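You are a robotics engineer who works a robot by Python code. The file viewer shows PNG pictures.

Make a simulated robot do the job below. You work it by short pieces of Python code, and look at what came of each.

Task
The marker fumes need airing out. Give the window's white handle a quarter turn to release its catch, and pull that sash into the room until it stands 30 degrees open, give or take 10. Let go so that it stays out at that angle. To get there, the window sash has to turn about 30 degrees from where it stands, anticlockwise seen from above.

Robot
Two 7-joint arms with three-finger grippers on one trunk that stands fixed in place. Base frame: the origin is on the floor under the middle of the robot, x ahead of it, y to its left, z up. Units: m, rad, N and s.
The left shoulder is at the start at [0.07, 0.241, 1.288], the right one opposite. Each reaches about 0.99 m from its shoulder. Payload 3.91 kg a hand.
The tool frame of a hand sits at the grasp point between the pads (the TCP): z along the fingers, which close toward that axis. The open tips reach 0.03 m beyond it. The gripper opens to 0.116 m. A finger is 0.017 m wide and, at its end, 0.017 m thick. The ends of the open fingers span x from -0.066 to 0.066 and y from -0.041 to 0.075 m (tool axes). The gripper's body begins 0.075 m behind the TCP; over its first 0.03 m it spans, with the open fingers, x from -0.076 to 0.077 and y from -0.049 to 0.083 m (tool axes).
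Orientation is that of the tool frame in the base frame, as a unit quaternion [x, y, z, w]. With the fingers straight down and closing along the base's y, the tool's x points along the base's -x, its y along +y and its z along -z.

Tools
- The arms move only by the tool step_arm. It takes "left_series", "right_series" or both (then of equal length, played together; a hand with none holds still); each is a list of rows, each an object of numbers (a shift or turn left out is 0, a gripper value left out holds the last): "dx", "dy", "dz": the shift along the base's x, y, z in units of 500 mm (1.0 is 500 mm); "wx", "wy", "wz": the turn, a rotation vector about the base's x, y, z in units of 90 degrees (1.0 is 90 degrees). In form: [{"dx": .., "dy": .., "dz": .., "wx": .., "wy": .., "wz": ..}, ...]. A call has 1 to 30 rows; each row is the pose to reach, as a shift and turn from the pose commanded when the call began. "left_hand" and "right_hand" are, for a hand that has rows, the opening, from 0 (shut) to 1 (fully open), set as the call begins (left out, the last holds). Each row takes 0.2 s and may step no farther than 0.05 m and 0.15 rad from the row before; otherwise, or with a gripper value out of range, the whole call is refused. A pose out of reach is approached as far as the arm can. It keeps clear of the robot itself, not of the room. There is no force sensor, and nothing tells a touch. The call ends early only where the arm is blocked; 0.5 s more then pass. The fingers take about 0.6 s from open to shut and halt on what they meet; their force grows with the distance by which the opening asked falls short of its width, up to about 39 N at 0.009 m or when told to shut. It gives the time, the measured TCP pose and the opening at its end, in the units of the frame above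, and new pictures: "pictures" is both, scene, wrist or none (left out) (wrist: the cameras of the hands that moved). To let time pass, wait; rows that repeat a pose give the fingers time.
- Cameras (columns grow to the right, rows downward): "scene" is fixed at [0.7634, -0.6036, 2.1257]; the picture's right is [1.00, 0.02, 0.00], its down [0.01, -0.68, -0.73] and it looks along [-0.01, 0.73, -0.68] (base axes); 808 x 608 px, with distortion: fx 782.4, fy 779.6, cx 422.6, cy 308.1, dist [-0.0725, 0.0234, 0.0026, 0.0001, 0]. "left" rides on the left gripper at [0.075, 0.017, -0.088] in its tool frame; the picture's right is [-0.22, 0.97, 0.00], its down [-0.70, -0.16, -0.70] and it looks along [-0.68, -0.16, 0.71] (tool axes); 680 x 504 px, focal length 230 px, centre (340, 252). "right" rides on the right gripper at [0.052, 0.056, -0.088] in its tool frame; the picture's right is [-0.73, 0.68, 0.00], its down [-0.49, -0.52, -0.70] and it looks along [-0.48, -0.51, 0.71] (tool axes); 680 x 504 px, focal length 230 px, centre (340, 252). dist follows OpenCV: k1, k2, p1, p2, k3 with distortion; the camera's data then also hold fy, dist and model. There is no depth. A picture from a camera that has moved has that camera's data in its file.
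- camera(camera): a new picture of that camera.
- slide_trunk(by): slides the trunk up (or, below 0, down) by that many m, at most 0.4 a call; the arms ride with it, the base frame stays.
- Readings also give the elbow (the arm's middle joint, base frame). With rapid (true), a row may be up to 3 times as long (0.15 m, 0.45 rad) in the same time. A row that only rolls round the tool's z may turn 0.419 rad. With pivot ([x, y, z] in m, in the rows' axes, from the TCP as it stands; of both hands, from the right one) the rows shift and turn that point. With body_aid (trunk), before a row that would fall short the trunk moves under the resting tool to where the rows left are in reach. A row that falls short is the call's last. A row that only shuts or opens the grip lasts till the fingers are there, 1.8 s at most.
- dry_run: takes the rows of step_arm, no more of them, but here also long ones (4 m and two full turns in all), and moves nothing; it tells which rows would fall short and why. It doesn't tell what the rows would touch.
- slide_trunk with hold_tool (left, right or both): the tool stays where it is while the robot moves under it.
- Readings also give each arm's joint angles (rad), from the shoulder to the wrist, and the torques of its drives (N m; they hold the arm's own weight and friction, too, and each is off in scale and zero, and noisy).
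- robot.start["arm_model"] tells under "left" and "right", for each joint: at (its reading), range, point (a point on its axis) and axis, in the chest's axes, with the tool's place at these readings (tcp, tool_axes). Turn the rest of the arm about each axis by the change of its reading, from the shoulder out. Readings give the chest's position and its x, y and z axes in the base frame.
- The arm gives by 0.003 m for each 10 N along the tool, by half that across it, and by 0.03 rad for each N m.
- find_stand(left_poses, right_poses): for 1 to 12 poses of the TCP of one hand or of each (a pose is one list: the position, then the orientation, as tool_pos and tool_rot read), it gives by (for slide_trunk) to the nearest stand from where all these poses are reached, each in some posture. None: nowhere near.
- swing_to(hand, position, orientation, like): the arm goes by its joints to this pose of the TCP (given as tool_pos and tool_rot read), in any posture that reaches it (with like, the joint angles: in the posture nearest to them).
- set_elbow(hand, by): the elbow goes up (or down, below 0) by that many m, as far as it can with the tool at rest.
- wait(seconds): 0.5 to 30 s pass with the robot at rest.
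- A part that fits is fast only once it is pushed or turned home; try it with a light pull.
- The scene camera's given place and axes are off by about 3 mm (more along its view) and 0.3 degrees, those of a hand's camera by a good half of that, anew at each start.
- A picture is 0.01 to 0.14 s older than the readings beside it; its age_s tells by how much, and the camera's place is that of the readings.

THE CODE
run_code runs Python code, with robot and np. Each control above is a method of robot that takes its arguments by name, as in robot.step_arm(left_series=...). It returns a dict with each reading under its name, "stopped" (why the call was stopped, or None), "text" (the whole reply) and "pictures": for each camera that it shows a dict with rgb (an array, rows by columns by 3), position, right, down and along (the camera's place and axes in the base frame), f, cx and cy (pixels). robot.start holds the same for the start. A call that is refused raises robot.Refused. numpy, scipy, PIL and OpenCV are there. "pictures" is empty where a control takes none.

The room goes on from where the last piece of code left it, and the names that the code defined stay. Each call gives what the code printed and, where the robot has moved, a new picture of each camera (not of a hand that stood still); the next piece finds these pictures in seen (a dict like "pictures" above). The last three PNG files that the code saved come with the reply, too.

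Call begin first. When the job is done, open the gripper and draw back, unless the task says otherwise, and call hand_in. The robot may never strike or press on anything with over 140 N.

Request:
begin()

```text
The code runs in /workdir/runs/start0.
time: 0.0
left_tool_pos: [0.4649, 0.2214, 1.6149]
left_tool_rot: [0.001, 1.0, 0.0, -0.001]
left_opening: 0.1159
left_joint angles: [2.967, 0.363, 0.689, 1.129, 1.398, 2.861, 2.299]
left_joint torques: [10.32, -4.73, 6.03, -10.32, 0.03, -0.12, -0.13]
left_elbow: [0.1575, 0.3516, 1.6293]
right_tool_pos: [0.5291, -0.2365, 1.5772]
right_tool_rot: [0.0, 1.0, 0.0, 0.0]
right_opening: 0.116
right_joint angles: [2.92, 0.234, 0.41, 1.07, 1.827, 2.51, 2.396]
right_joint torques: [16.51, -1.27, 3.65, -9.15, -0.02, -0.03, 0.04]
right_elbow: [0.1797, -0.3142, 1.6367]
trunk travel left (down, up): [-0.825, 0.015]
chest position: [0.0036, -0.0014, 1.2874]
chest axes: [[1.0, 0.0002, -0.003], [-0.0002, 1.0, -0.0001], [0.003, 0.0001, 1.0]]
at 0 s; pictures: scene, right, left
```

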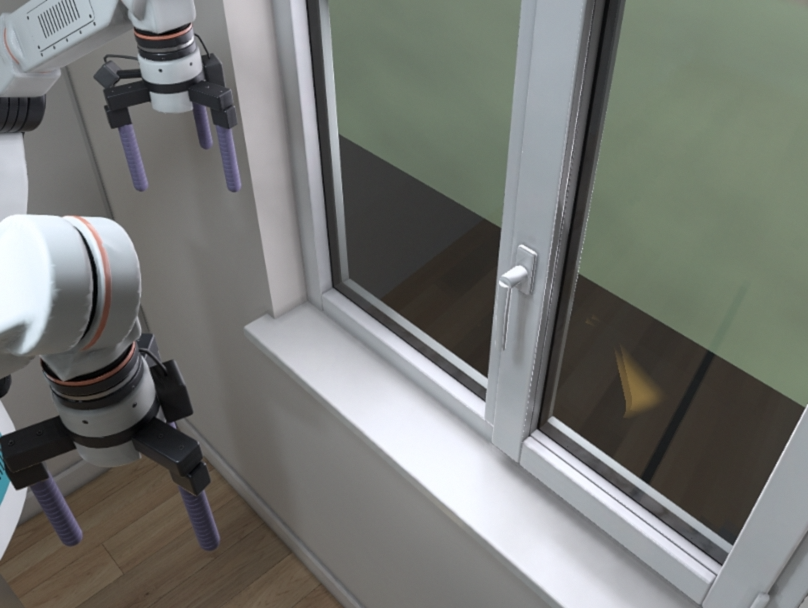

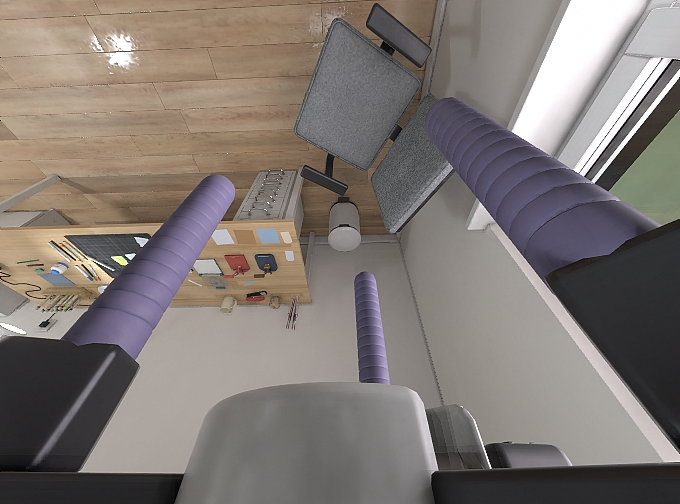

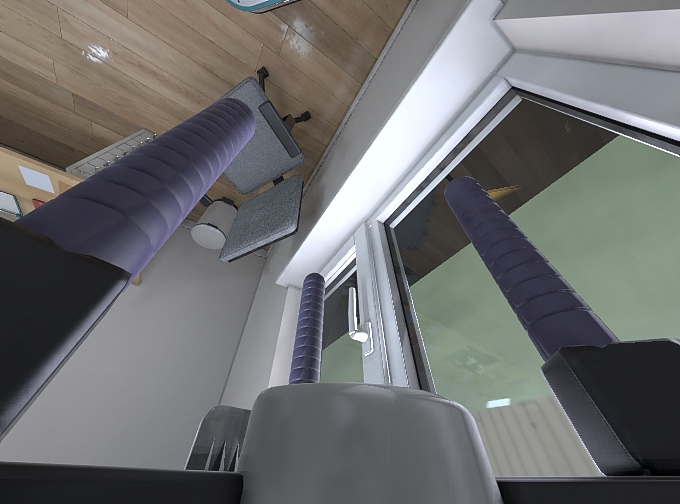

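```python
import cv2
from PIL import Image
s=robot.start
print(s.keys())
for k,v in s['pictures'].items():
    print(k,{a:b for a,b in v.items() if a!='rgb'})
print(s['arm_model'])
def crop(rgb,box,sc,name):
    im=Image.fromarray(rgb).crop(box); im=im.resize((im.width*sc,im.height*sc),Image.BICUBIC); im.save(name)
crop(s['pictures']['scene']['rgb'],(460,220,580,380),6,'a.png')
crop(s['pictures']['left']['rgb'],(300,250,420,380),7,'b.png')
crop(s['pictures']['scene']['rgb'],(0,0,808,608),2,'c.png')
```

```text
dict_keys(['stopped', 'text', 'time', 'left_tool_pos', 'left_tool_rot', 'left_opening', 'left_joint angles', 'left_joint torques', 'left_elbow', 'right_tool_pos', 'right_tool_rot', 'right_opening', 'right_joint angles', 'right_joint torques', 'right_elbow', 'trunk travel left (down, up)', 'chest position', 'chest axes', 'pictures', 'arm_model'])
scene {'position': array([ 0.7634, -0.6036,  2.1257]), 'right': array([0.9998, 0.0196, 0.    ]), 'down': array([ 0.0134, -0.6819, -0.7314]), 'along': array([-0.0143,  0.7312, -0.682 ]), 'f': 782.4, 'cx': 422.6, 'cy': 308.1, 'fy': 779.6, 'dist': array([-0.0725,  0.0234,  0.0026,  0.0001,  0.    ]), 'model': 'radial', 'age_s': 0.035}
right {'position': array([ 0.4768, -0.1815,  1.6651]), 'right': array([7.319e-01, 6.814e-01, 2.000e-04]), 'down': array([ 0.486 , -0.5224,  0.7007]), 'along': array([ 0.4775, -0.5128, -0.7136]), 'f': 230.1, 'cx': 340.0, 'cy': 252.0, 'age_s': 0.037}
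left {'position': array([0.3897, 0.2399, 1.7015]), 'right': array([ 0.2235,  0.9747, -0.0016]), 'down': array([ 0.6969, -0.1586,  0.6994]), 'along': array([ 0.6815, -0.1574, -0.7147]), 'f': 230.1, 'cx': 340.0, 'cy': 252.0, 'age_s': 0.032}
{'left': {'at': [2.96671, 0.36233, 0.68941, 1.12975, 1.39888, 2.86112, 2.2986], 'range': [[-1.15192, 2.96706], [-0.40143, 2.56563], [-2.56563, 2.56563], [0.03491, 2.51327], [-2.86234, 2.86234], [-2.86234, 2.86234], [-3.00197, 3.00197]], 'point': [[0.0661, 0.165, 0.0006], [0.0661, 0.2409, 0.0006], [0.0839, 0.2802, 0.1029], [0.1513, 0.3527, 0.3445], [0.2435, 0.3232, 0.4296], [0.4531, 0.2207, 0.5555], [0.4534, 0.2207, 0.5005]], 'axis': [[0.0, -1.0, -0.0001], [-0.9853, 0.0, 0.171], [-0.1599, -0.3544, -0.9213], [0.5799, 0.7216, -0.3782], [-0.7906, 0.3866, -0.4748], [-0.6489, 0.5765, 0.4966], [-0.0056, -0.0001, 1.0]], 'slides': [False, False, False, False, False, False, False], 'tcp': [0.4544, 0.2207, 0.3305], 'tool_axes': [[-1.0, 0.0006, -0.0056], [0.0006, 1.0, 0.0001], [0.0056, 0.0001, -1.0]]}, 'right': {'at': [2.91994, 0.23387, 0.4098, 1.07041, 1.82666, 2.51031, 2.39581], 'range': [[-1.15192, 2.96706], [-0.40143, 2.56563], [-2.56563, 2.56563], [0.03491, 2.51327], [-2.86234, 2.86234], [-2.86234, 2.86234], [-3.00197, 3.00197]], 'point': [[0.0661, -0.1652, 0.0006], [0.0661, -0.2411, 0.0006], [0.0895, -0.2668, 0.106], [0.174, -0.3143, 0.3485], [0.2786, -0.2984, 0.4222], [0.5183, -0.2378, 0.5177], [0.5187, -0.2378, 0.4627]], 'axis': [[0.0, -1.0, -0.0001], [0.9762, 0.0, -0.217], [0.2111, -0.2319, 0.9496], [-0.3428, 0.8922, 0.294], [0.9044, 0.2288, 0.3601], [0.59, 0.6362, -0.4972], [0.0056, -0.0004, -1.0]], 'slides': [False, False, False, False, False, False, False], 'tcp': [0.5196, -0.2378, 0.2927], 'tool_axes': [[-1.0, -0.0005, -0.0056], [-0.0005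, 1.0, -0.0004], [0.0056, -0.0004, -1.0]]}}
at 0 s; pictures: a.png, b.png, c.png
```

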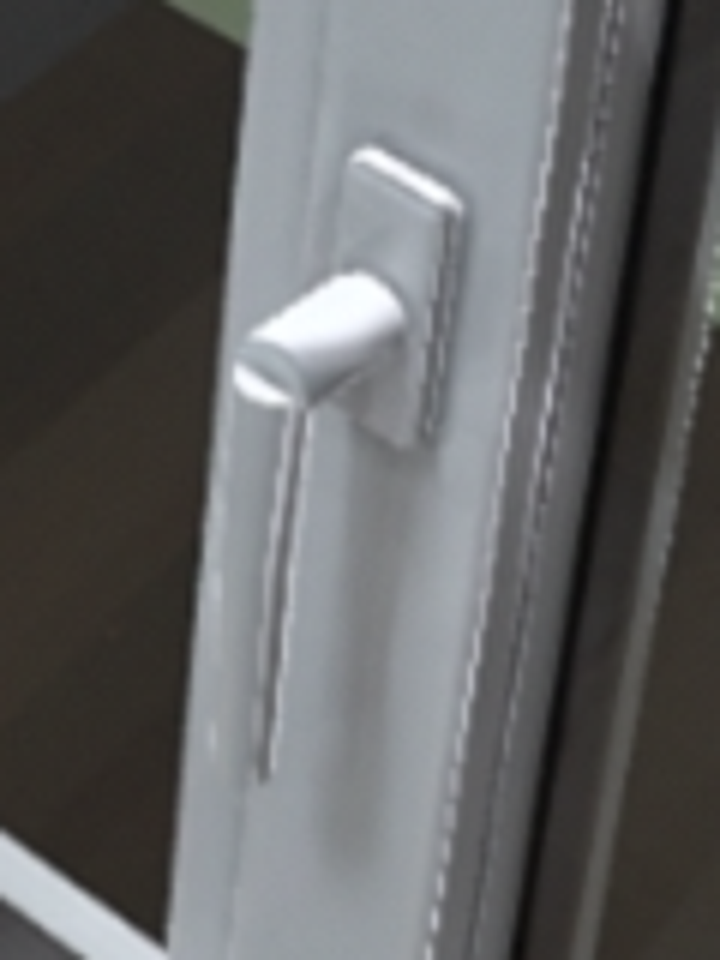

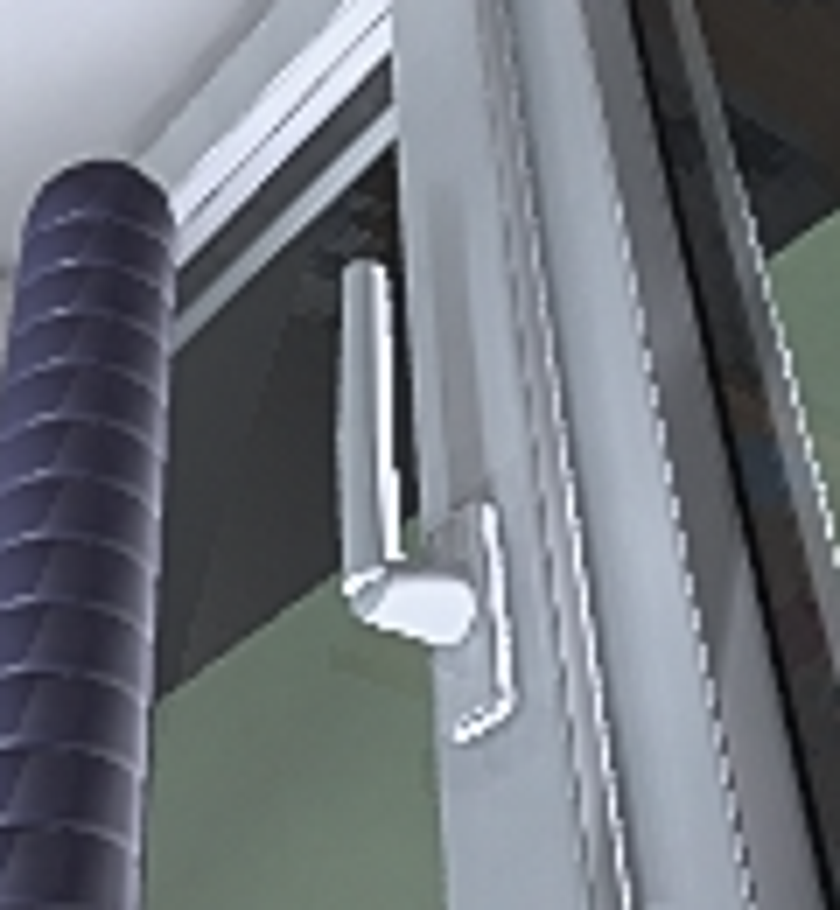

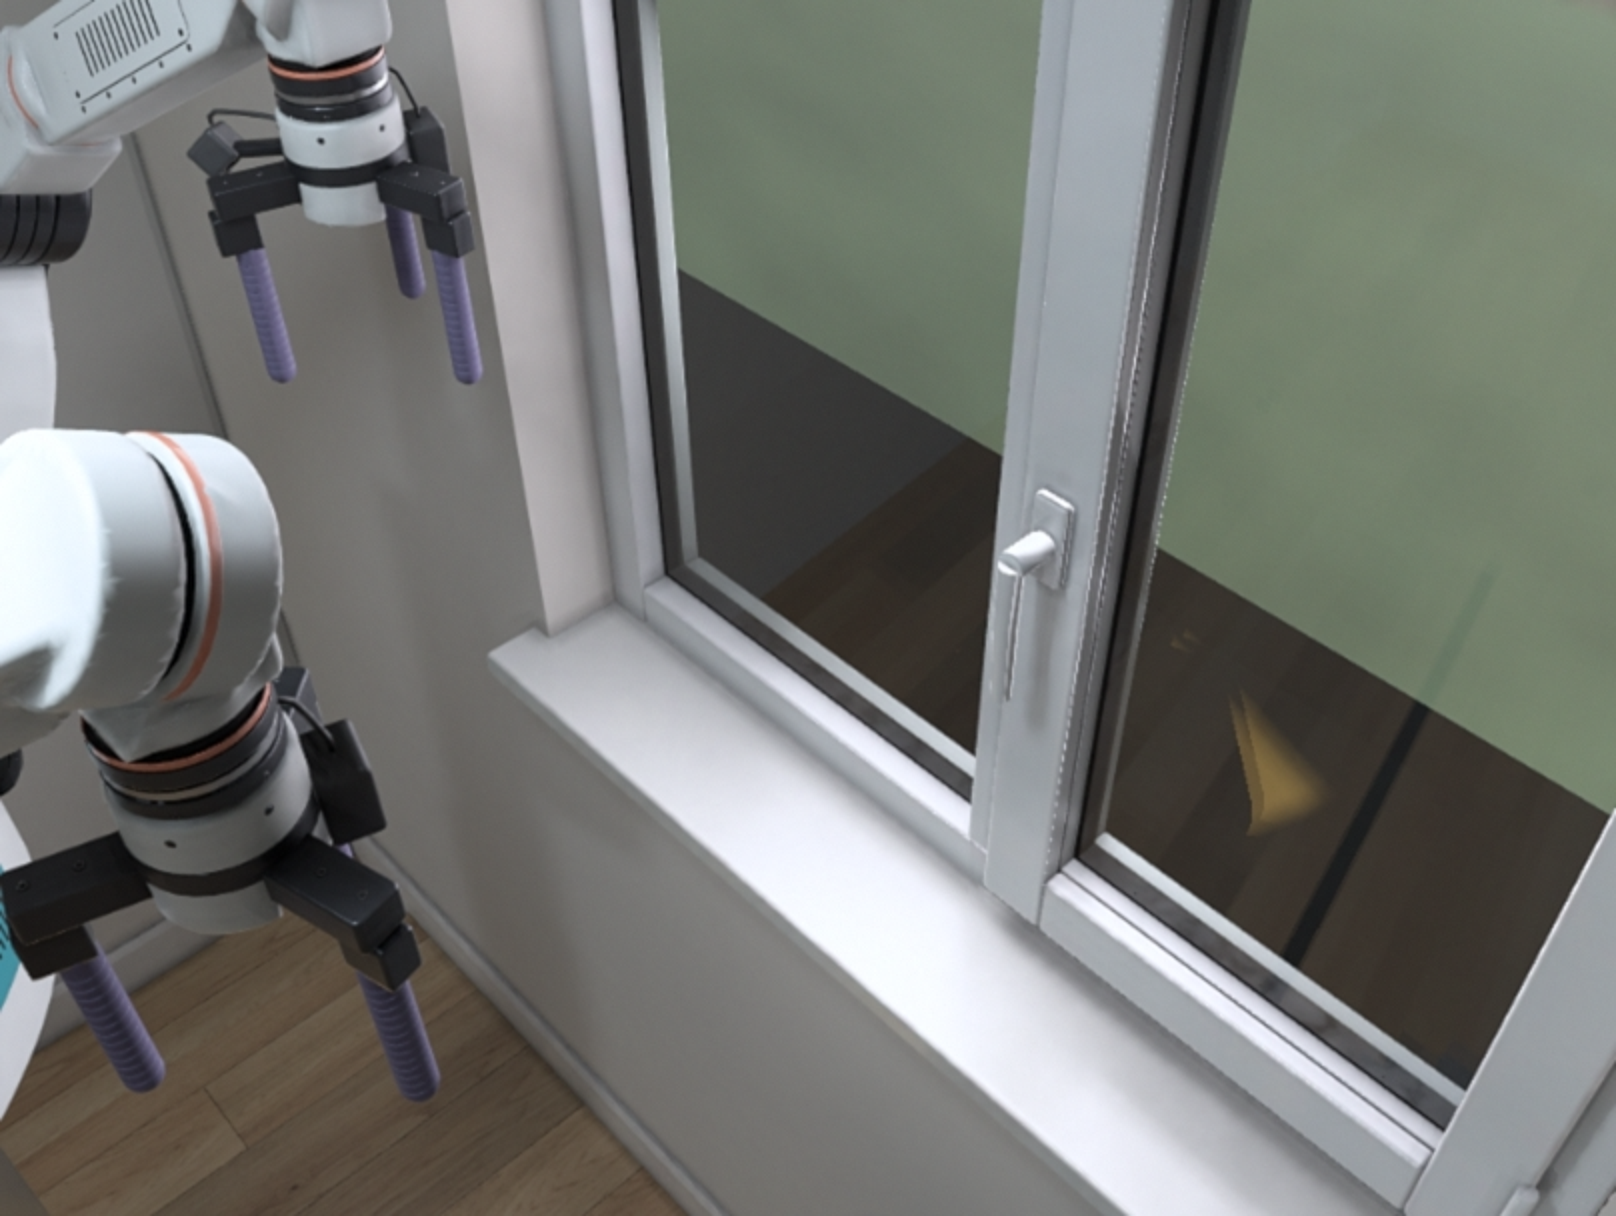

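```python
from scipy.spatial.transform import Rotation as Rot
def ray(c,u,v):
    if 'dist' in c:
        K=np.array([[c['f'],0,c['cx']],[0,c['fy'],c['cy']],[0,0,1]])
        x,y=cv2.undistortPoints(np.array([[[u,v]]],float),K,np.array(c['dist']))[0,0]
    else: x,y=(u-c['cx'])/c['f'],(v-c['cy'])/c['f']
    d=np.array(c['along'])+x*np.array(c['right'])+y*np.array(c['down'])
    return np.array(c['position']),d/np.linalg.norm(d)
def proj(c,P):
    d=np.array(P)-np.array(c['position']); q=np.array([d@c['right'],d@c['down'],d@c['along']])
    if 'dist' in c:
        K=np.array([[c['f'],0,c['cx']],[0,c['fy'],c['cy']],[0,0,1]])
        return cv2.projectPoints(q[None],np.zeros(3),np.zeros(3),K,np.array(c['dist']))[0][0,0]
    return np.array([c['cx']+c['f']*q[0]/q[2],c['cy']+c['f']*q[1]/q[2]])
def tri(*obs):
    A=np.zeros((3,3));b=np.zeros(3);rs=[ray(*o) for o in obs]
    for p,d in rs:
        M=np.eye(3)-np.outer(d,d);A+=M;b+=M@p
    P=np.linalg.solve(A,b)
    return P,[float(np.linalg.norm(np.cross(P-p,d))) for p,d in rs]
def onplane(c,u,v,P0,n):
    p,d=ray(c,u,v); return p+d*((np.array(P0)-p)@n)/(d@n)
np.set_printoptions(precision=4,suppress=True)
S0,L0,R0=[s['pictures'][k] for k in('scene','left','right')]
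print('neck end',tri((S0,505.3,282),(L0,352,335)))
print('tip',tri((S0,501,350),(L0,351.7,287.4)))
print('rose top',tri((S0,460+410/6,220+175/6),(L0,300+482/7,250+725/7)))
print('sill corner left', tri((S0,244,328),(L0,503,0)))
print('pane corner', tri((S0,333,287),(L0,512,87)))
for z in (0.9,1.0):
  for uv in [(244,328),(560,606),(324,293),(485,403),(531,435),(715,573)]:
    print(z,uv,onplane(S0,*uv,[0,0,z],np.array([0,0,1.])))
```

```text
neck end (array([0.8564, 0.1565, 1.4694]), [0.00389230815377556, 0.0038923081537754704])
tip (array([0.8603, 0.1595, 1.3402]), [0.0040049326835748114, 0.004004932683575071])
rose top (array([0.8852, 0.1864, 1.5002]), [0.0038431371567392144, 0.0038431371567388423])
sill corner left (array([0.4006, 0.5421, 1.0211]), [0.03113022925526942, 0.0311302292552698])
pane corner (array([0.5627, 0.5843, 1.0797]), [0.006387442715805394, 0.0063874427158054775])
0.9 (244, 328) [0.3382 0.6373 0.9   ]
0.9 (560, 606) [ 0.9773 -0.0038  0.9   ]
0.9 (324, 293) [0.5051 0.7583 0.9   ]
0.9 (485, 403) [0.8701 0.4292 0.9   ]
0.9 (531, 435) [0.9573 0.349  0.9   ]
0.9 (715, 573) [1.2488 0.0575 0.9   ]
1.0 (244, 328) [0.3729 0.5361 1.    ]
1.0 (560, 606) [ 0.9599 -0.0528  1.    ]
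1.0 (324, 293) [0.5262 0.6472 1.    ]
1.0 (485, 403) [0.8614 0.3449 1.    ]
1.0 (531, 435) [0.9415 0.2713 1.    ]
1.0 (715, 573) [1.2092 0.0036 1.    ]
at 0 s; pictures: none, as the robot has not moved
```

```python
from scipy.optimize import least_squares
AM=s['arm_model']
def fk(hand,q,chest):
    m=AM[hand]; R=np.eye(3); t=np.zeros(3); pts=[]
    for i in range(7):
        a=np.array(m['axis'][i]);a/=np.linalg.norm(a); p=np.array(m['point'][i])
        pts.append((R@p+t+chest,R@a))
        Ri=Rot.from_rotvec(a*(q[i]-m['at'][i])).as_matrix()
        t=t+R@(p-Ri@p); R=R@Ri
    return R@np.array(m['tcp'])+t+chest, R@np.array(m['tool_axes']).T, pts
chest=np.array(s['chest position'])
print(fk('right',s['right_joint angles'],chest)[:2])
def ik(hand,P,Rm,q0,chest,w=0.01):
    lo,hi=np.array(AM[hand]['range']).T
    def f(q):
        p,R,_=fk(hand,q,chest)
        return np.r_[(p-P)*5,Rot.from_matrix(R@Rm.T).as_rotvec(),w*(q-q0)]
    r=least_squares(f,np.clip(q0,lo+1e-3,hi-1e-3),bounds=(lo,hi))
    return r.x,np.linalg.norm(r.fun[:6])
up=np.array([0,0,1.])
def toolR(zdir,xdir):
    z=np.array(zdir,float);z/=np.linalg.norm(z);x=np.array(xdir,float);x-=z*(x@z);x/=np.linalg.norm(x)
    return np.c_[x,np.cross(z,x),z]
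a=np.array([1,1,0])/2**.5
rng=np.random.default_rng(0)
lo,hi=np.array(AM['right']['range']).T
for sx in(1,-1):
    print('x up',sx)
    for k in range(8):
        q0=np.array(s['right_joint angles']) if k==0 else rng.uniform(lo,hi)*0.6
        q,e=ik('right',np.array([.857,.157,1.39]),toolR(a,sx*up),q0,chest)
        if e<0.01: print(q.round(2),fk('right',q,chest)[2][3][0].round(2))
```

```text
(array([ 0.5232, -0.2392,  1.5803]), array([[-1.    , -0.0006,  0.0062],
       [-0.0006,  1.    ,  0.    ],
       [-0.0062,  0.    , -1.    ]]))
x up 1
[1.74 0.21 1.55 1.11 0.74 0.17 0.89] [ 0.43 -0.29  1.35]
[ 1.76  0.21  1.51  1.11 -2.39 -0.16 -2.07] [ 0.43 -0.29  1.36]
[ 1.67  0.21  1.67  1.11 -2.17 -0.23 -2.4 ] [ 0.44 -0.29  1.33]
[ 1.88  0.19  1.31  1.11 -0.06  0.11  1.93] [ 0.42 -0.28  1.39]
[1.82 0.2  1.41 1.11 0.38 0.12 1.39] [ 0.43 -0.29  1.37]
[ 1.31  0.03  2.36  1.11  0.75  0.6  -0.14] [ 0.43 -0.23  1.22]
[ 2.34 -0.4   0.05  1.11 -0.98  0.76 -2.41] [ 0.34 -0.1   1.5 ]
x up -1
[ 1.98  0.15  1.13  1.11  2.48 -0.15  2.85] [ 0.41 -0.27  1.42]
[ 1.98  0.15  1.12  1.11 -0.76  0.16 -0.35] [ 0.41 -0.27  1.42]
[ 1.79  0.21  1.46  1.11  0.56  0.14 -1.97] [ 0.43 -0.29  1.37]
[ 1.94  0.17  1.2   1.11  2.67 -0.13  2.57] [ 0.42 -0.28  1.41]
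[ 2.24 -0.07  0.57  1.11 -1.09  0.46  0.4 ] [ 0.38 -0.2   1.49]
[ 2.19 -0.02  0.68  1.11 -1.09  0.4   0.32] [ 0.38 -0.22  1.48]
[ 1.94  0.17  1.2   1.11  2.65 -0.13  2.59] [ 0.42 -0.27  1.41]
at 0 s; pictures: none, as the robot has not moved
```

```python
N0=np.array([.8564,.1565,1.4694]); rt=np.array([1,-1,0])/2**.5
H0=N0+a*0.045+rt*0.5
def path():
    out=[]
    R0=toolR(a,up); G=N0-0.07*up
    for d in np.linspace(0.2,0,5): out.append((G-d*a,R0))
    for th in np.linspace(0,np.pi/2,7)[1:]:
        Q=Rot.from_rotvec(-a*th).as_matrix(); out.append((N0+Q@(G-N0),Q@R0))
    P1,R1=out[-1]
    for th in np.radians([5,10,15,20,25,30]):
        Q=Rot.from_rotvec(up*th).as_matrix(); out.append((H0+Q@(P1-H0),Q@R1))
    P1,R1=out[-1]
    for d in (0.05,0.1,0.15): out.append((P1-R1[:,2]*d,R1))
    return out
for dz in (0,-0.15,-0.3):
    ch=chest+dz*up; q=np.array([1.5,0.4,1.2,1.6,0.7,0.8,0.9]); print('trunk',dz)
    for i,(P,Rm) in enumerate(path()):
        q,e=ik('right',P,Rm,q,ch)
        if i%2==0: print(i,q.round(2),round(e,3),fk('right',q,ch)[2][3][0].round(2))
```

```text
trunk 0
0 [1.68 0.76 1.71 1.85 0.51 0.43 0.95] 0.0 [ 0.36 -0.47  1.32]
2 [1.69 0.5  1.67 1.53 0.55 0.36 0.93] 0.0 [ 0.41 -0.39  1.33]
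4 [1.78 0.21 1.52 1.11 0.75 0.16 0.92] 0.0 [ 0.43 -0.29  1.36]
6 [ 1.89  0.18  1.3   1.    0.64 -0.01  0.79] 0.0 [ 0.42 -0.28  1.4 ]
8 [ 1.95  0.14  1.19  0.89  0.47 -0.13  0.61] 0.0 [ 0.42 -0.27  1.42]
10 [ 1.99  0.11  1.16  0.79  0.28 -0.21  0.38] 0.0 [ 0.41 -0.25  1.43]
12 [ 1.99  0.35  1.26  1.01  0.31 -0.41  0.33] 0.0 [ 0.4  -0.34  1.43]
14 [ 1.97  0.5   1.3   1.04  0.36 -0.73  0.39] 0.0 [ 0.39 -0.39  1.41]
16 [ 1.92  0.55  1.35  0.89  0.46 -1.16  0.52] 0.0 [ 0.38 -0.41  1.4 ]
18 [ 1.94  0.72  1.35  0.95  0.48 -1.3   0.57] 0.0 [ 0.35 -0.46  1.39]
trunk -0.15
0 [1.99 0.68 1.67 1.66 1.08 0.48 0.57] 0.0 [ 0.35 -0.45  1.27]
2 [1.96 0.41 1.65 1.33 1.19 0.41 0.44] 0.0 [ 0.39 -0.36  1.27]
4 [ 1.87  0.08  1.78  0.84  1.5   0.43 -0.06] 0.0 [ 0.42 -0.24  1.26]
6 [ 1.85  0.03  1.9   0.68  1.62  0.51 -0.89] 0.0 [ 0.42 -0.22  1.25]
8 [ 1.89 -0.09  2.05  0.37  1.73  0.64 -1.76] 0.0 [ 0.41 -0.18  1.27]
10 [ 1.97 -0.18  2.11  0.17  1.78  0.68 -2.42] 0.061 [ 0.39 -0.15  1.29]
12 [ 1.88  0.1   2.13  0.54  1.81  0.88 -2.48] 0.0 [ 0.42 -0.25  1.27]
14 [ 1.85  0.23  2.19  0.59  1.9   1.15 -2.7 ] 0.0 [ 0.42 -0.3   1.26]
16 [ 1.88  0.21  2.47  0.35  1.65  1.57 -3.  ] 0.022 [ 0.41 -0.3   1.27]
18 [ 1.82  0.37  2.54  0.49  1.57  1.71 -3.  ] 0.018 [ 0.4  -0.36  1.25]
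trunk -0.3
0 [2.05 0.48 1.93 1.3  1.32 0.79 0.08] 0.0 [ 0.37 -0.39  1.16]
2 [ 2.03  0.19  1.95  0.9   1.4   0.74 -0.12] 0.0 [ 0.39 -0.28  1.16]
4 [ 2.09 -0.25  2.13  0.17  1.6   0.68 -0.62] 0.104 [ 0.37 -0.13  1.18]
6 [ 2.08 -0.21  2.14  0.17  1.64  0.66 -1.18] 0.177 [ 0.37 -0.14  1.18]
8 [ 2.09 -0.19  2.09  0.17  1.7   0.62 -1.7 ] 0.275 [ 0.37 -0.15  1.18]
10 [ 2.12 -0.18  2.05  0.17  1.73  0.59 -2.19] 0.371 [ 0.37 -0.15  1.19]
12 [ 2.14 -0.07  2.1   0.17  1.89  0.87 -2.49] 0.244 [ 0.37 -0.19  1.2 ]
14 [ 2.14  0.04  2.12  0.17  1.98  1.15 -2.71] 0.214 [ 0.37 -0.23  1.2 ]
16 [ 2.13  0.15  2.13  0.17  2.02  1.39 -2.86] 0.267 [ 0.37 -0.27  1.2 ]
18 [ 2.15  0.27  2.14  0.17  1.95  1.57 -2.93] 0.241 [ 0.36 -0.32  1.2 ]
at 0 s; pictures: none, as the robot has not moved
```

```python
q0=np.array(s['right_joint angles']); R0g=toolR(a,up); Pv=N0-0.07*up-0.2*a
q1,e=ik('right',Pv,R0g,np.array([1.68,0.76,1.71,1.85,0.51,0.43,0.95]),chest)
mx=0
for t in np.linspace(0,1,11):
    p,R,_=fk('right',q0+(q1-q0)*t,chest); print(p.round(3),round(p[0]+p[1],3),R[:,2].round(2)); mx=max(mx,p[0]+p[1])
if mx<0.8:
    r=robot.swing_to(hand='right',position=Pv.tolist(),orientation=Rot.from_matrix(R0g).as_quat().tolist(),like=q1.tolist())
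    print(r['text'])
```

```text
[ 0.523 -0.239  1.58 ] 0.284 [ 0.01  0.   -1.  ]
[ 0.58  -0.254  1.515] 0.326 [ 0.04 -0.17 -0.98]
[ 0.634 -0.256  1.457] 0.378 [ 0.13 -0.28 -0.95]
[ 0.684 -0.242  1.407] 0.442 [ 0.28 -0.32 -0.9 ]
[ 0.728 -0.213  1.366] 0.514 [ 0.44 -0.28 -0.85]
[ 0.761 -0.172  1.337] 0.589 [ 0.6  -0.16 -0.78]
[ 0.781 -0.123  1.323] 0.658 [ 0.73  0.01 -0.68]
[ 0.786 -0.075  1.325] 0.712 [ 0.81  0.21 -0.55]
[ 0.776 -0.032  1.342] 0.744 [ 0.83  0.4  -0.38]
[ 0.752 -0.002  1.368] 0.75 [ 0.79  0.58 -0.19]
[0.715 0.015 1.399] 0.73 [0.71 0.71 0.  ]
time: 6.1
left_tool_pos: [0.4645, 0.2212, 1.6152]
left_tool_rot: [0.001, 1.0, 0.0, -0.002]
left_opening: 0.1159
left_joint angles: [2.971, 0.361, 0.688, 1.131, 1.398, 2.864, 2.295]
left_joint torques: [10.36, -5.11, 6.35, -10.72, 0.07, -0.11, -0.09]
left_elbow: [0.1533, 0.3532, 1.6326]
right_tool_pos: [0.7145, 0.0161, 1.4003]
right_tool_rot: [0.654, 0.268, 0.654, -0.271]
right_opening: 0.116
right_joint angles: [2.019, 0.752, 1.311, 1.873, 0.086, 0.337, 1.646]
right_joint torques: [24.54, -0.59, 12.67, -4.84, -0.39, -0.11, -0.01]
right_elbow: [0.335, -0.4715, 1.4044]
trunk travel left (down, up): [-0.825, 0.015]
chest position: [0.0041, -0.0016, 1.2875]
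chest axes: [[1.0, 0.0, -0.0035], [0.0, 1.0, 0.0001], [0.0035, -0.0001, 1.0]]
at 6 s; pictures: scene, right
```

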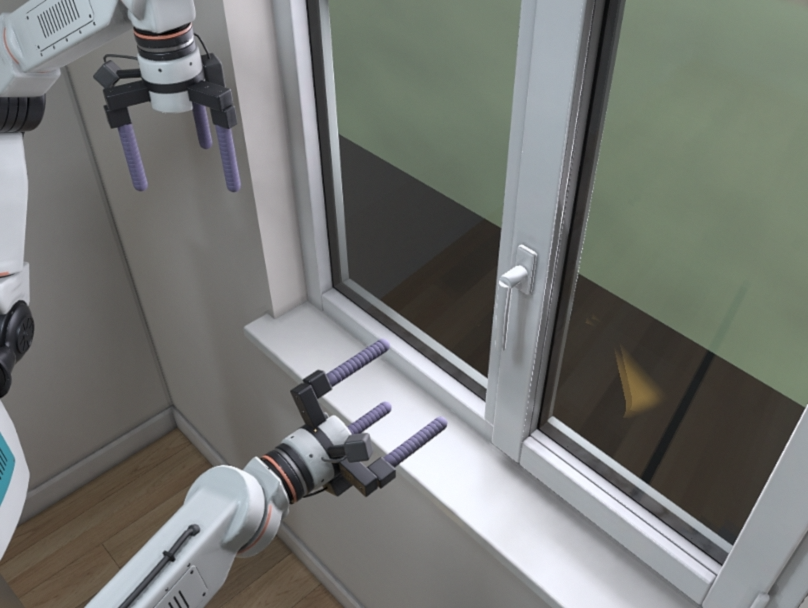

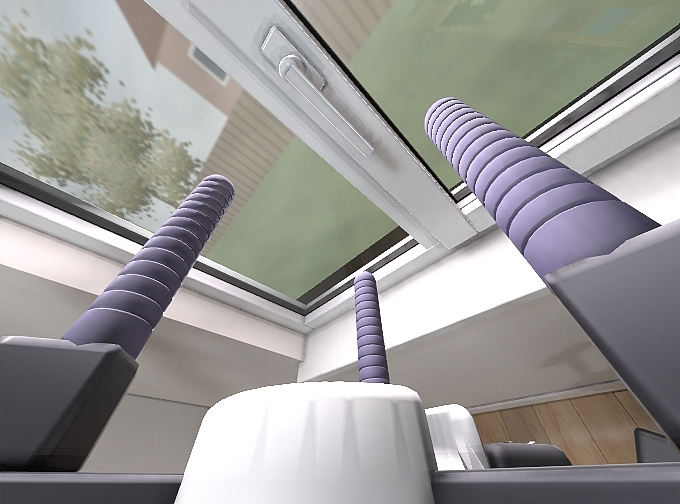

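```python
S1,R1=seen['scene'],seen['right']
crop(R1['rgb'],(240,10,400,170),6,'a.png')
last=r
def pose(hand,r=None):
    r=r or last
    return np.array(r[hand+'_tool_pos']),Rot.from_quat(r[hand+'_tool_rot']).as_matrix()
cmd={'right':(Pv.copy(),R0g.copy()),'left':pose('left',s)}
def rows_for(hand,poses):
    P0,Rm0=cmd[hand]; out=[]
    for P,Rm in poses:
        d=(P-P0)/0.5; w=Rot.from_matrix(Rm@Rm0.T).as_rotvec()/(np.pi/2)
        out.append(dict(zip(['dx','dy','dz','wx','wy','wz'],map(float,np.r_[d,w]))))
    return out
def line(hand,P,Rm,step=0.02,rstep=0.1):
    P0,Rm0=cmd[hand]; w=Rot.from_matrix(Rm@Rm0.T).as_rotvec()
    n=max(1,int(np.ceil(max(np.linalg.norm(P-P0)/step,np.linalg.norm(w)/rstep))))
    return [(P0+(P-P0)*t,Rot.from_rotvec(w*t).as_matrix()@Rm0) for t in np.linspace(0,1,n+1)[1:]]
def go(hand,poses,grip=None,pictures='none',show=True):
    global last
    kw={hand+'_series':rows_for(hand,poses),'pictures':pictures}
    if grip is not None: kw[hand+'_hand']=grip
    last=robot.step_arm(**kw)
    cmd[hand]=(poses[-1][0].copy(),poses[-1][1].copy())
    P,Rm=pose(hand)
    if show:
        print('t',last['time'],'stopped',last['stopped'],'P',P,'err mm',((P-cmd[hand][0])*1000).round(1),'rot err deg',np.degrees(Rot.from_matrix(Rm@cmd[hand][1].T).as_rotvec()).round(1),'open',last[hand+'_opening'])
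        print('   q',last[hand+'_joint angles'],'tau',last[hand+'_joint torques'])
    if last['stopped']: print(last['text'])
    return last
Q=Rot.from_rotvec(-a*np.pi/2).as_matrix()
ps=line('right',Pv,Q@R0g)
print(robot.dry_run(right_series=rows_for('right',ps))['text'])
go('right',ps)
print(last['text'])
```

```text
every row is in reach
t 9.7 stopped None P [0.7166 0.0146 1.3994] err mm [ 1.6 -0.5  0. ] rot err deg [-0.1  0.2 -0.1] open 0.116
   q [2.311, 0.646, 0.951, 1.868, -0.501, 0.365, 0.869] tau [22.73, -1.16, 12.46, -6.95, -0.33, 0.88, 0.04]
time: 9.7
left_tool_pos: [0.4645, 0.2217, 1.6152]
left_tool_rot: [0.001, 1.0, 0.0, -0.002]
left_opening: 0.1159
left_joint angles: [2.969, 0.361, 0.686, 1.131, 1.398, 2.864, 2.295]
left_joint torques: [9.77, -4.68, 6.29, -10.63, 0.12, -0.13, -0.14]
left_elbow: [0.1533, 0.3532, 1.6326]
right_tool_pos: [0.7166, 0.0146, 1.3994]
right_tool_rot: [0.272, 0.654, 0.652, 0.27]
right_opening: 0.116
right_joint angles: [2.311, 0.646, 0.951, 1.868, -0.501, 0.365, 0.869]
right_joint torques: [22.73, -1.16, 12.46, -6.95, -0.33, 0.88, 0.04]
right_elbow: [0.3133, -0.4411, 1.4827]
right joints allow a turn about the tool's z of: [4.538, -4.189]
trunk travel left (down, up): [-0.825, 0.015]
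chest position: [0.0039, -0.0013, 1.2875]
chest axes: [[1.0, 0.0, -0.0034], [0.0, 1.0, -0.0002], [0.0034, 0.0002, 1.0]]
at 10 s; pictures: scene, right, a.png
```

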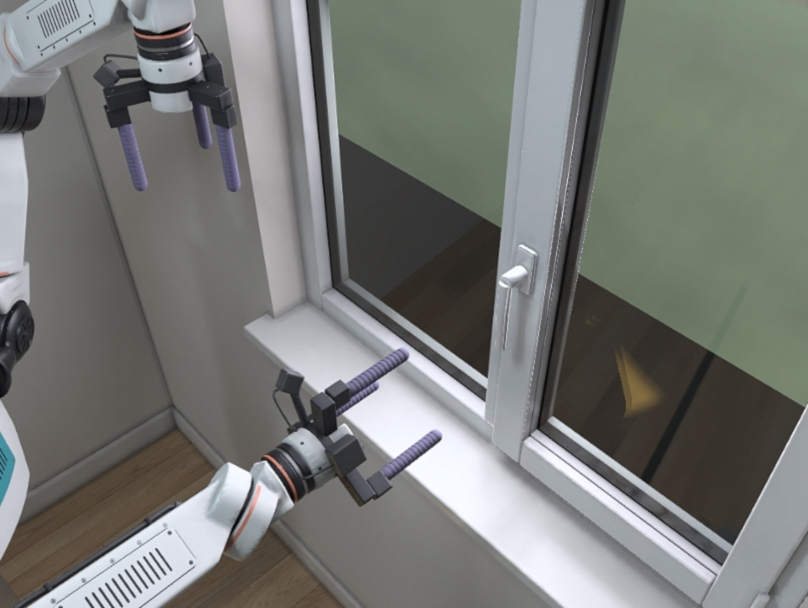

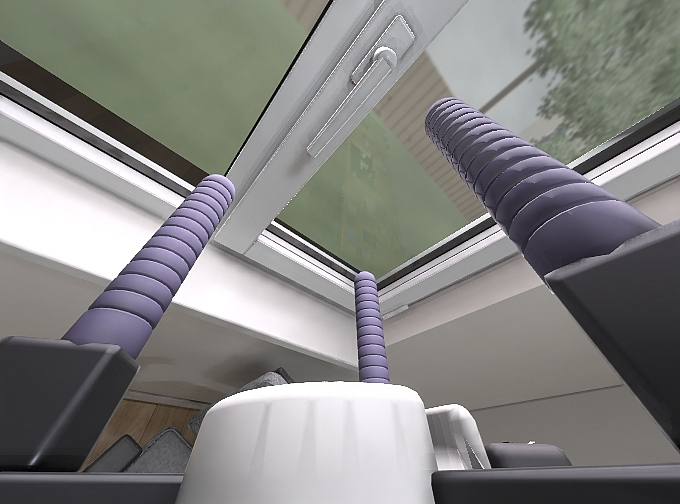

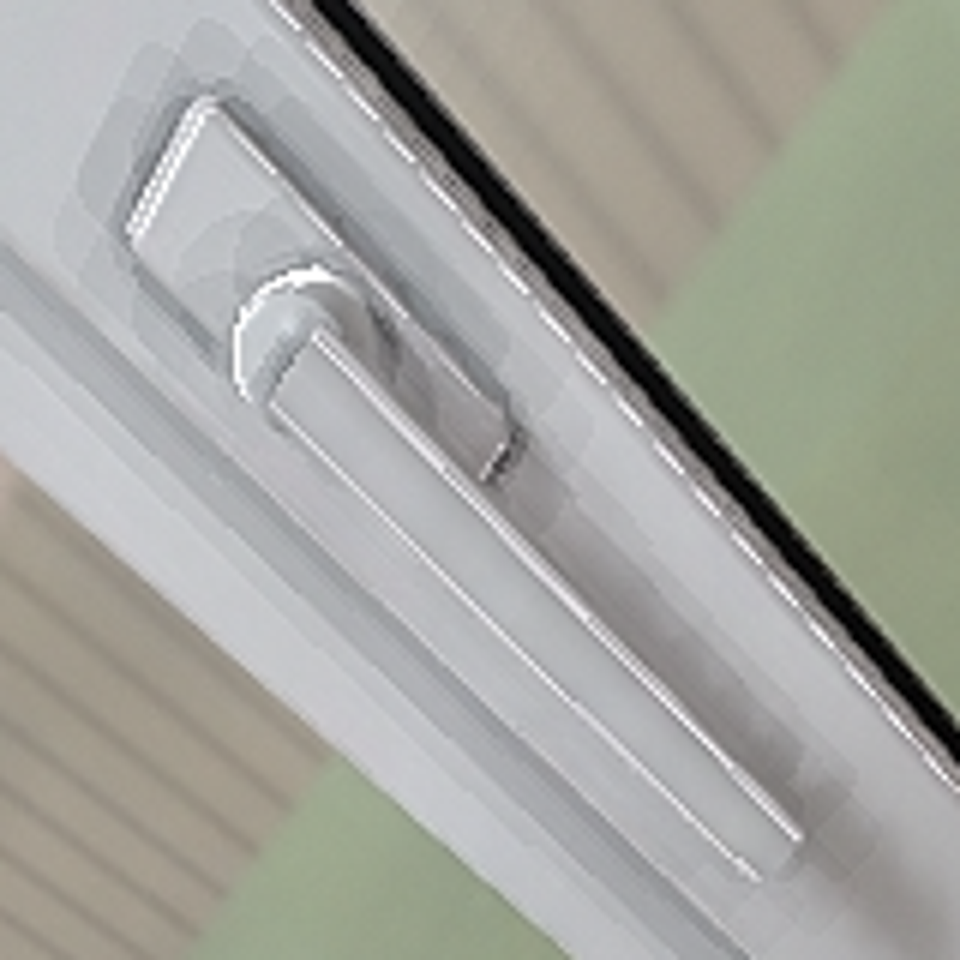

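```python
S2,R2=seen['scene'],seen['right']
crop(R2['rgb'],(280,10,440,170),6,'a.png')
crop(R2['rgb'],(340,230,500,350),6,'b.png')
crop(S2['rgb'],(648,488,808,608),6,'c.png')
```

```text
at 10 s; pictures: a.png, b.png, c.png
```

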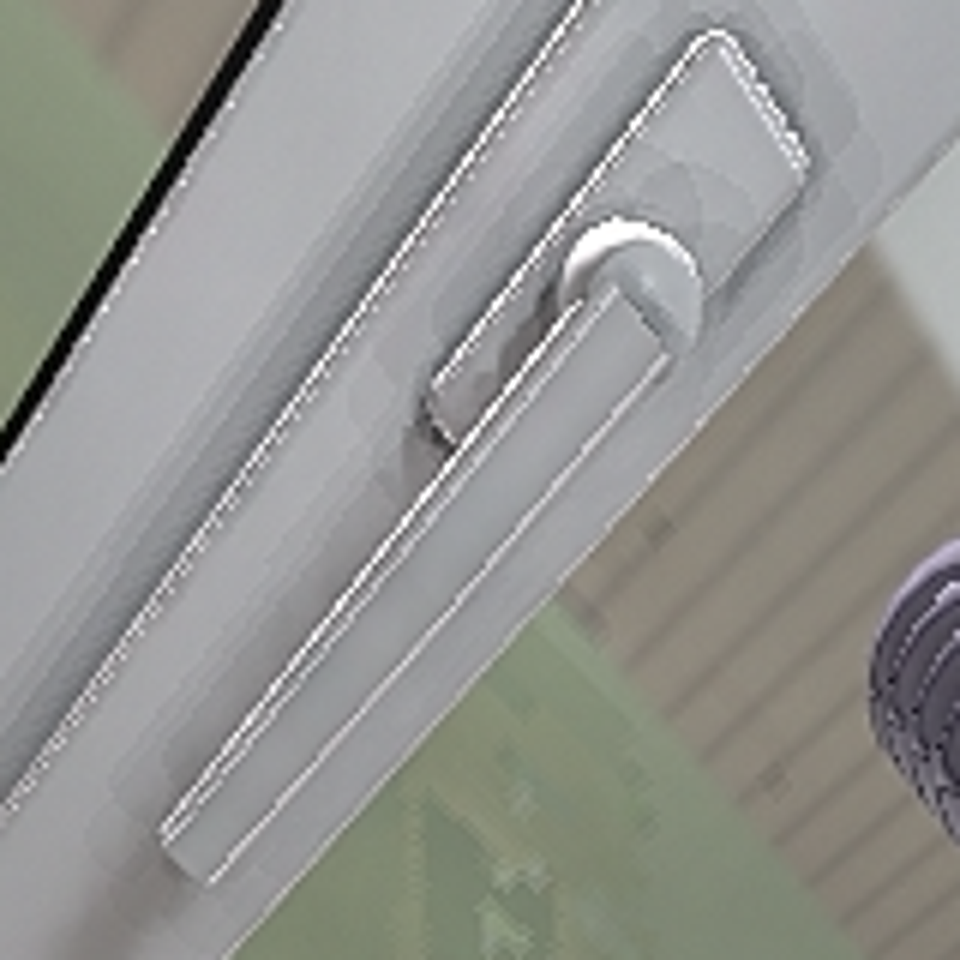

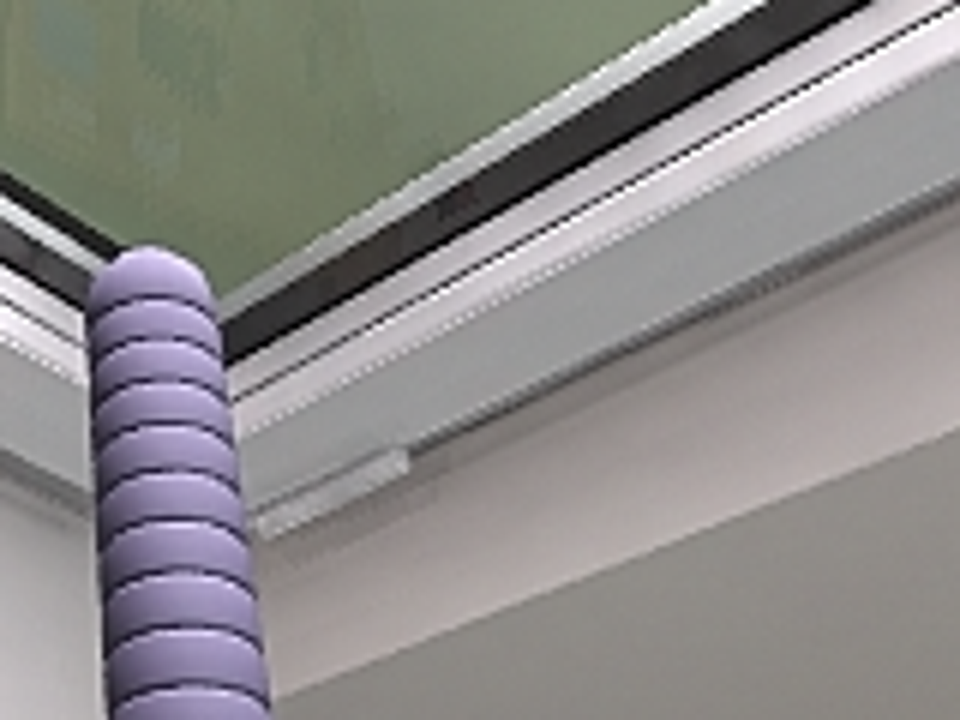

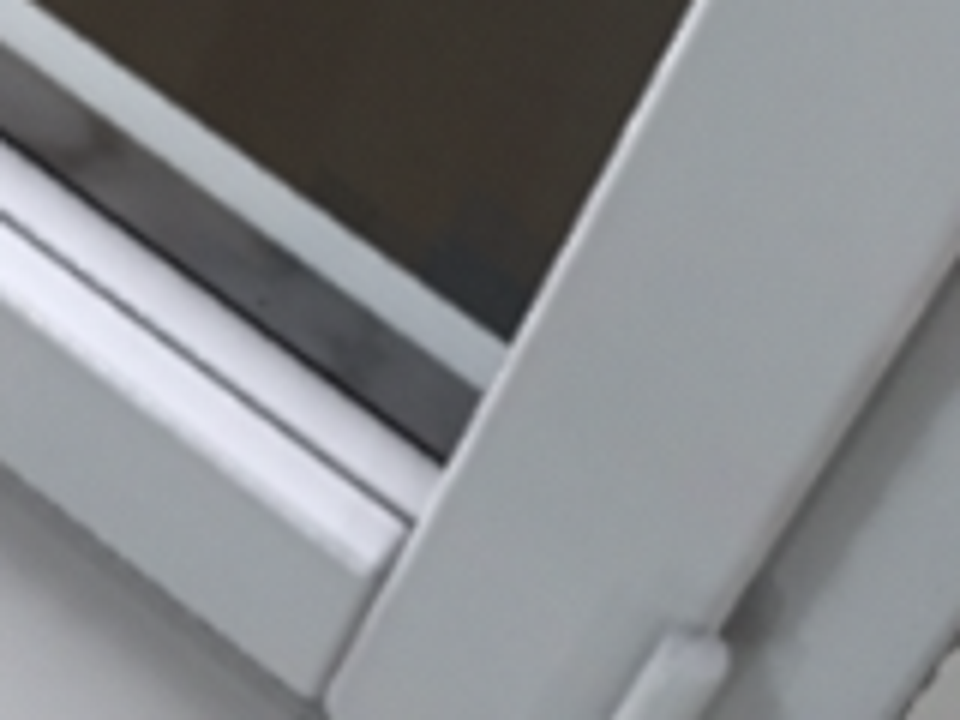

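```python
def px(x0,y0,sc,u,v): return (x0+u/sc-0.5,y0+v/sc-0.5)
for off in (0,0.5):
    f=lambda *k: tuple(np.array(px(*k))+off)
    print('off',off)
    print('lever top front',tri((R1,*f(240,10,6,293,366)),(R2,*f(280,10,6,645,322))))
    print('lever tip front',tri((R1,*f(240,10,6,780,862)),(R2,*f(280,10,6,187,865))))
    print('lever tip +scene',tri((R1,*f(240,10,6,780,862)),(R2,*f(280,10,6,187,865)),(S0,*f(460,220,6,238,775))))
    print('rose top left',tri((R1,*f(240,10,6,130,238)),(R2,*f(280,10,6,717,40)),(S0,*f(460,220,6,350,162))))
    print('rose top right',tri((R1,*f(240,10,6,208,103)),(R2,*f(280,10,6,805,172)),(S0,*f(460,220,6,450,213))))
    print('hinge top',tri((R2,*f(340,230,6,403,460)),(S2,*f(648,488,6,697,652))))
    print('stile bottom right',tri((R1,476,235),(R2,243,256),(S0,518.5,461)))
def rect(c,P0,n,rtv,u0,u1,z0,z1,res):
    U,Z=np.meshgrid(np.arange(u0,u1,res),np.arange(z1,z0,-res))
    P=np.array([P0[0],P0[1],0])+U[...,None]*rtv+Z[...,None]*up
    d=P-np.array(c['position']); q=np.stack([d@c['right'],d@c['down'],d@c['along']],-1)
    x,y=q[...,0]/q[...,2],q[...,1]/q[...,2]
    if 'dist' in c:
        k1,k2,p1,p2,k3=c['dist']; r2=x*x+y*y; g=1+k1*r2+k2*r2**2
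        x,y=x*g+2*p1*x*y+p2*(r2+2*x*x),y*g+p1*(r2+2*y*y)+2*p2*x*y
    mx=(c['cx']+c['f']*x).astype('f4'); my=(c['cy']+c.get('fy',c['f'])*y).astype('f4'); mx[q[...,2]<=0]=-1
    return cv2.remap(c['rgb'],mx,my,cv2.INTER_CUBIC)
# vanishing direction of horizontal lines
def hdir(c,p,q):
    n=np.cross(ray(c,*p)[1],ray(c,*q)[1]); d=np.cross(n,up); return np.degrees(np.arctan(d[1]/d[0]))
print(hdir(S0,(244,328),(560,606)),hdir(S0,px(0,0,2,1075,860),px(648,488,6,440,465)),hdir(S0,px(0,0,2,665,575),px(0,0,2,971,806)))
```

```text
off 0
lever top front (array([0.8565, 0.1589, 1.4687]), [0.00031827890473208495, 0.00031827890473186084])
lever tip front (array([0.8593, 0.1626, 1.3475]), [0.00011157722150713, 0.00011157722150731945])
lever tip +scene (array([0.8538, 0.1549, 1.3491]), [0.0017226113202274572, 0.003475627962429062, 0.004445394709878727])
rose top left (array([0.8698, 0.1884, 1.5001]), [0.0017250635280059389, 0.0022077067531654777, 0.0016696109148803418])
rose top right (array([0.8891, 0.1733, 1.5   ]), [0.000978625302123423, 0.002597239987343945, 0.002939302945081898])
hinge top (array([ 1.1956, -0.122 ,  1.1837]), [0.005687774736502553, 0.005687774736502769])
stile bottom right (array([0.9054, 0.1659, 1.0743]), [0.003908276468585976, 0.002466323604812162, 0.004930099575200554])
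off 0.5
lever top front (array([0.8556, 0.1575, 1.4683]), [3.168511677910565e-05, 3.1685116778607914e-05])
lever tip front (array([0.8581, 0.1608, 1.3478]), [0.00030837344806233124, 0.00030837344806197324])
lever tip +scene (array([0.8543, 0.1545, 1.3486]), [0.0013766413914841817, 0.0034351081420415353, 0.0045853903686139804])
rose top left (array([0.8701, 0.1881, 1.4998]), [0.0012331545245826707, 0.0020600650750120407, 0.0019686908705393307])
rose top right (array([0.8895, 0.1729, 1.4997]), [0.000761404164338971, 0.0026057444641748484, 0.0032397459370516798])
hinge top (array([ 1.1955, -0.1234,  1.1844]), [0.0053413743754264515, 0.0053413743754262746])
stile bottom right (array([0.9054, 0.1659, 1.0743]), [0.003908276468585976, 0.002466323604812162, 0.004930099575200554])
-45.091820198738496 -44.795329230944354 -45.07721235959654
at 10 s; pictures: none, as the robot has not moved
```

```python
def W(u,w,z): return rt*u+a*w+up*z
def uwz(P): return np.array([P@rt,P@a,P[2]])
print(uwz(Pv))
go('right',line('right',W(0.493,0.63,1.45),Q@R0g))
R3=robot.camera(camera='right')['pictures']['right']
go('right',line('right',W(0.493,0.63,1.45),R0g))
R4=robot.camera(camera='right')['pictures']['right']
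crop(R3['rgb'],(200,0,480,280),4,'a.png')
crop(R4['rgb'],(200,0,480,280),4,'b.png')
```

```text
[0.4949 0.5162 1.3994]
t 11.7 stopped None P [0.7931 0.0994 1.4514] err mm [-1.   2.5  1.4] rot err deg [-0.  -0.1  0.2] open 0.116
   q [2.225, 0.36, 1.044, 1.459, -0.412, 0.209, 0.951] tau [27.17, 2.67, 12.12, -7.08, -0.28, 1.03, 0.03]
t 15.5 stopped None P [0.7953 0.0976 1.4497] err mm [ 1.2  0.7 -0.3] rot err deg [-0.1  0.1  0.2] open 0.116
   q [2.058, 0.428, 1.288, 1.457, 0.328, 0.204, 1.581] tau [29.03, 1.3, 13.05, -5.28, -0.44, -0.12, -0.06]
at 16 s; pictures: scene, right, a.png, b.png
```

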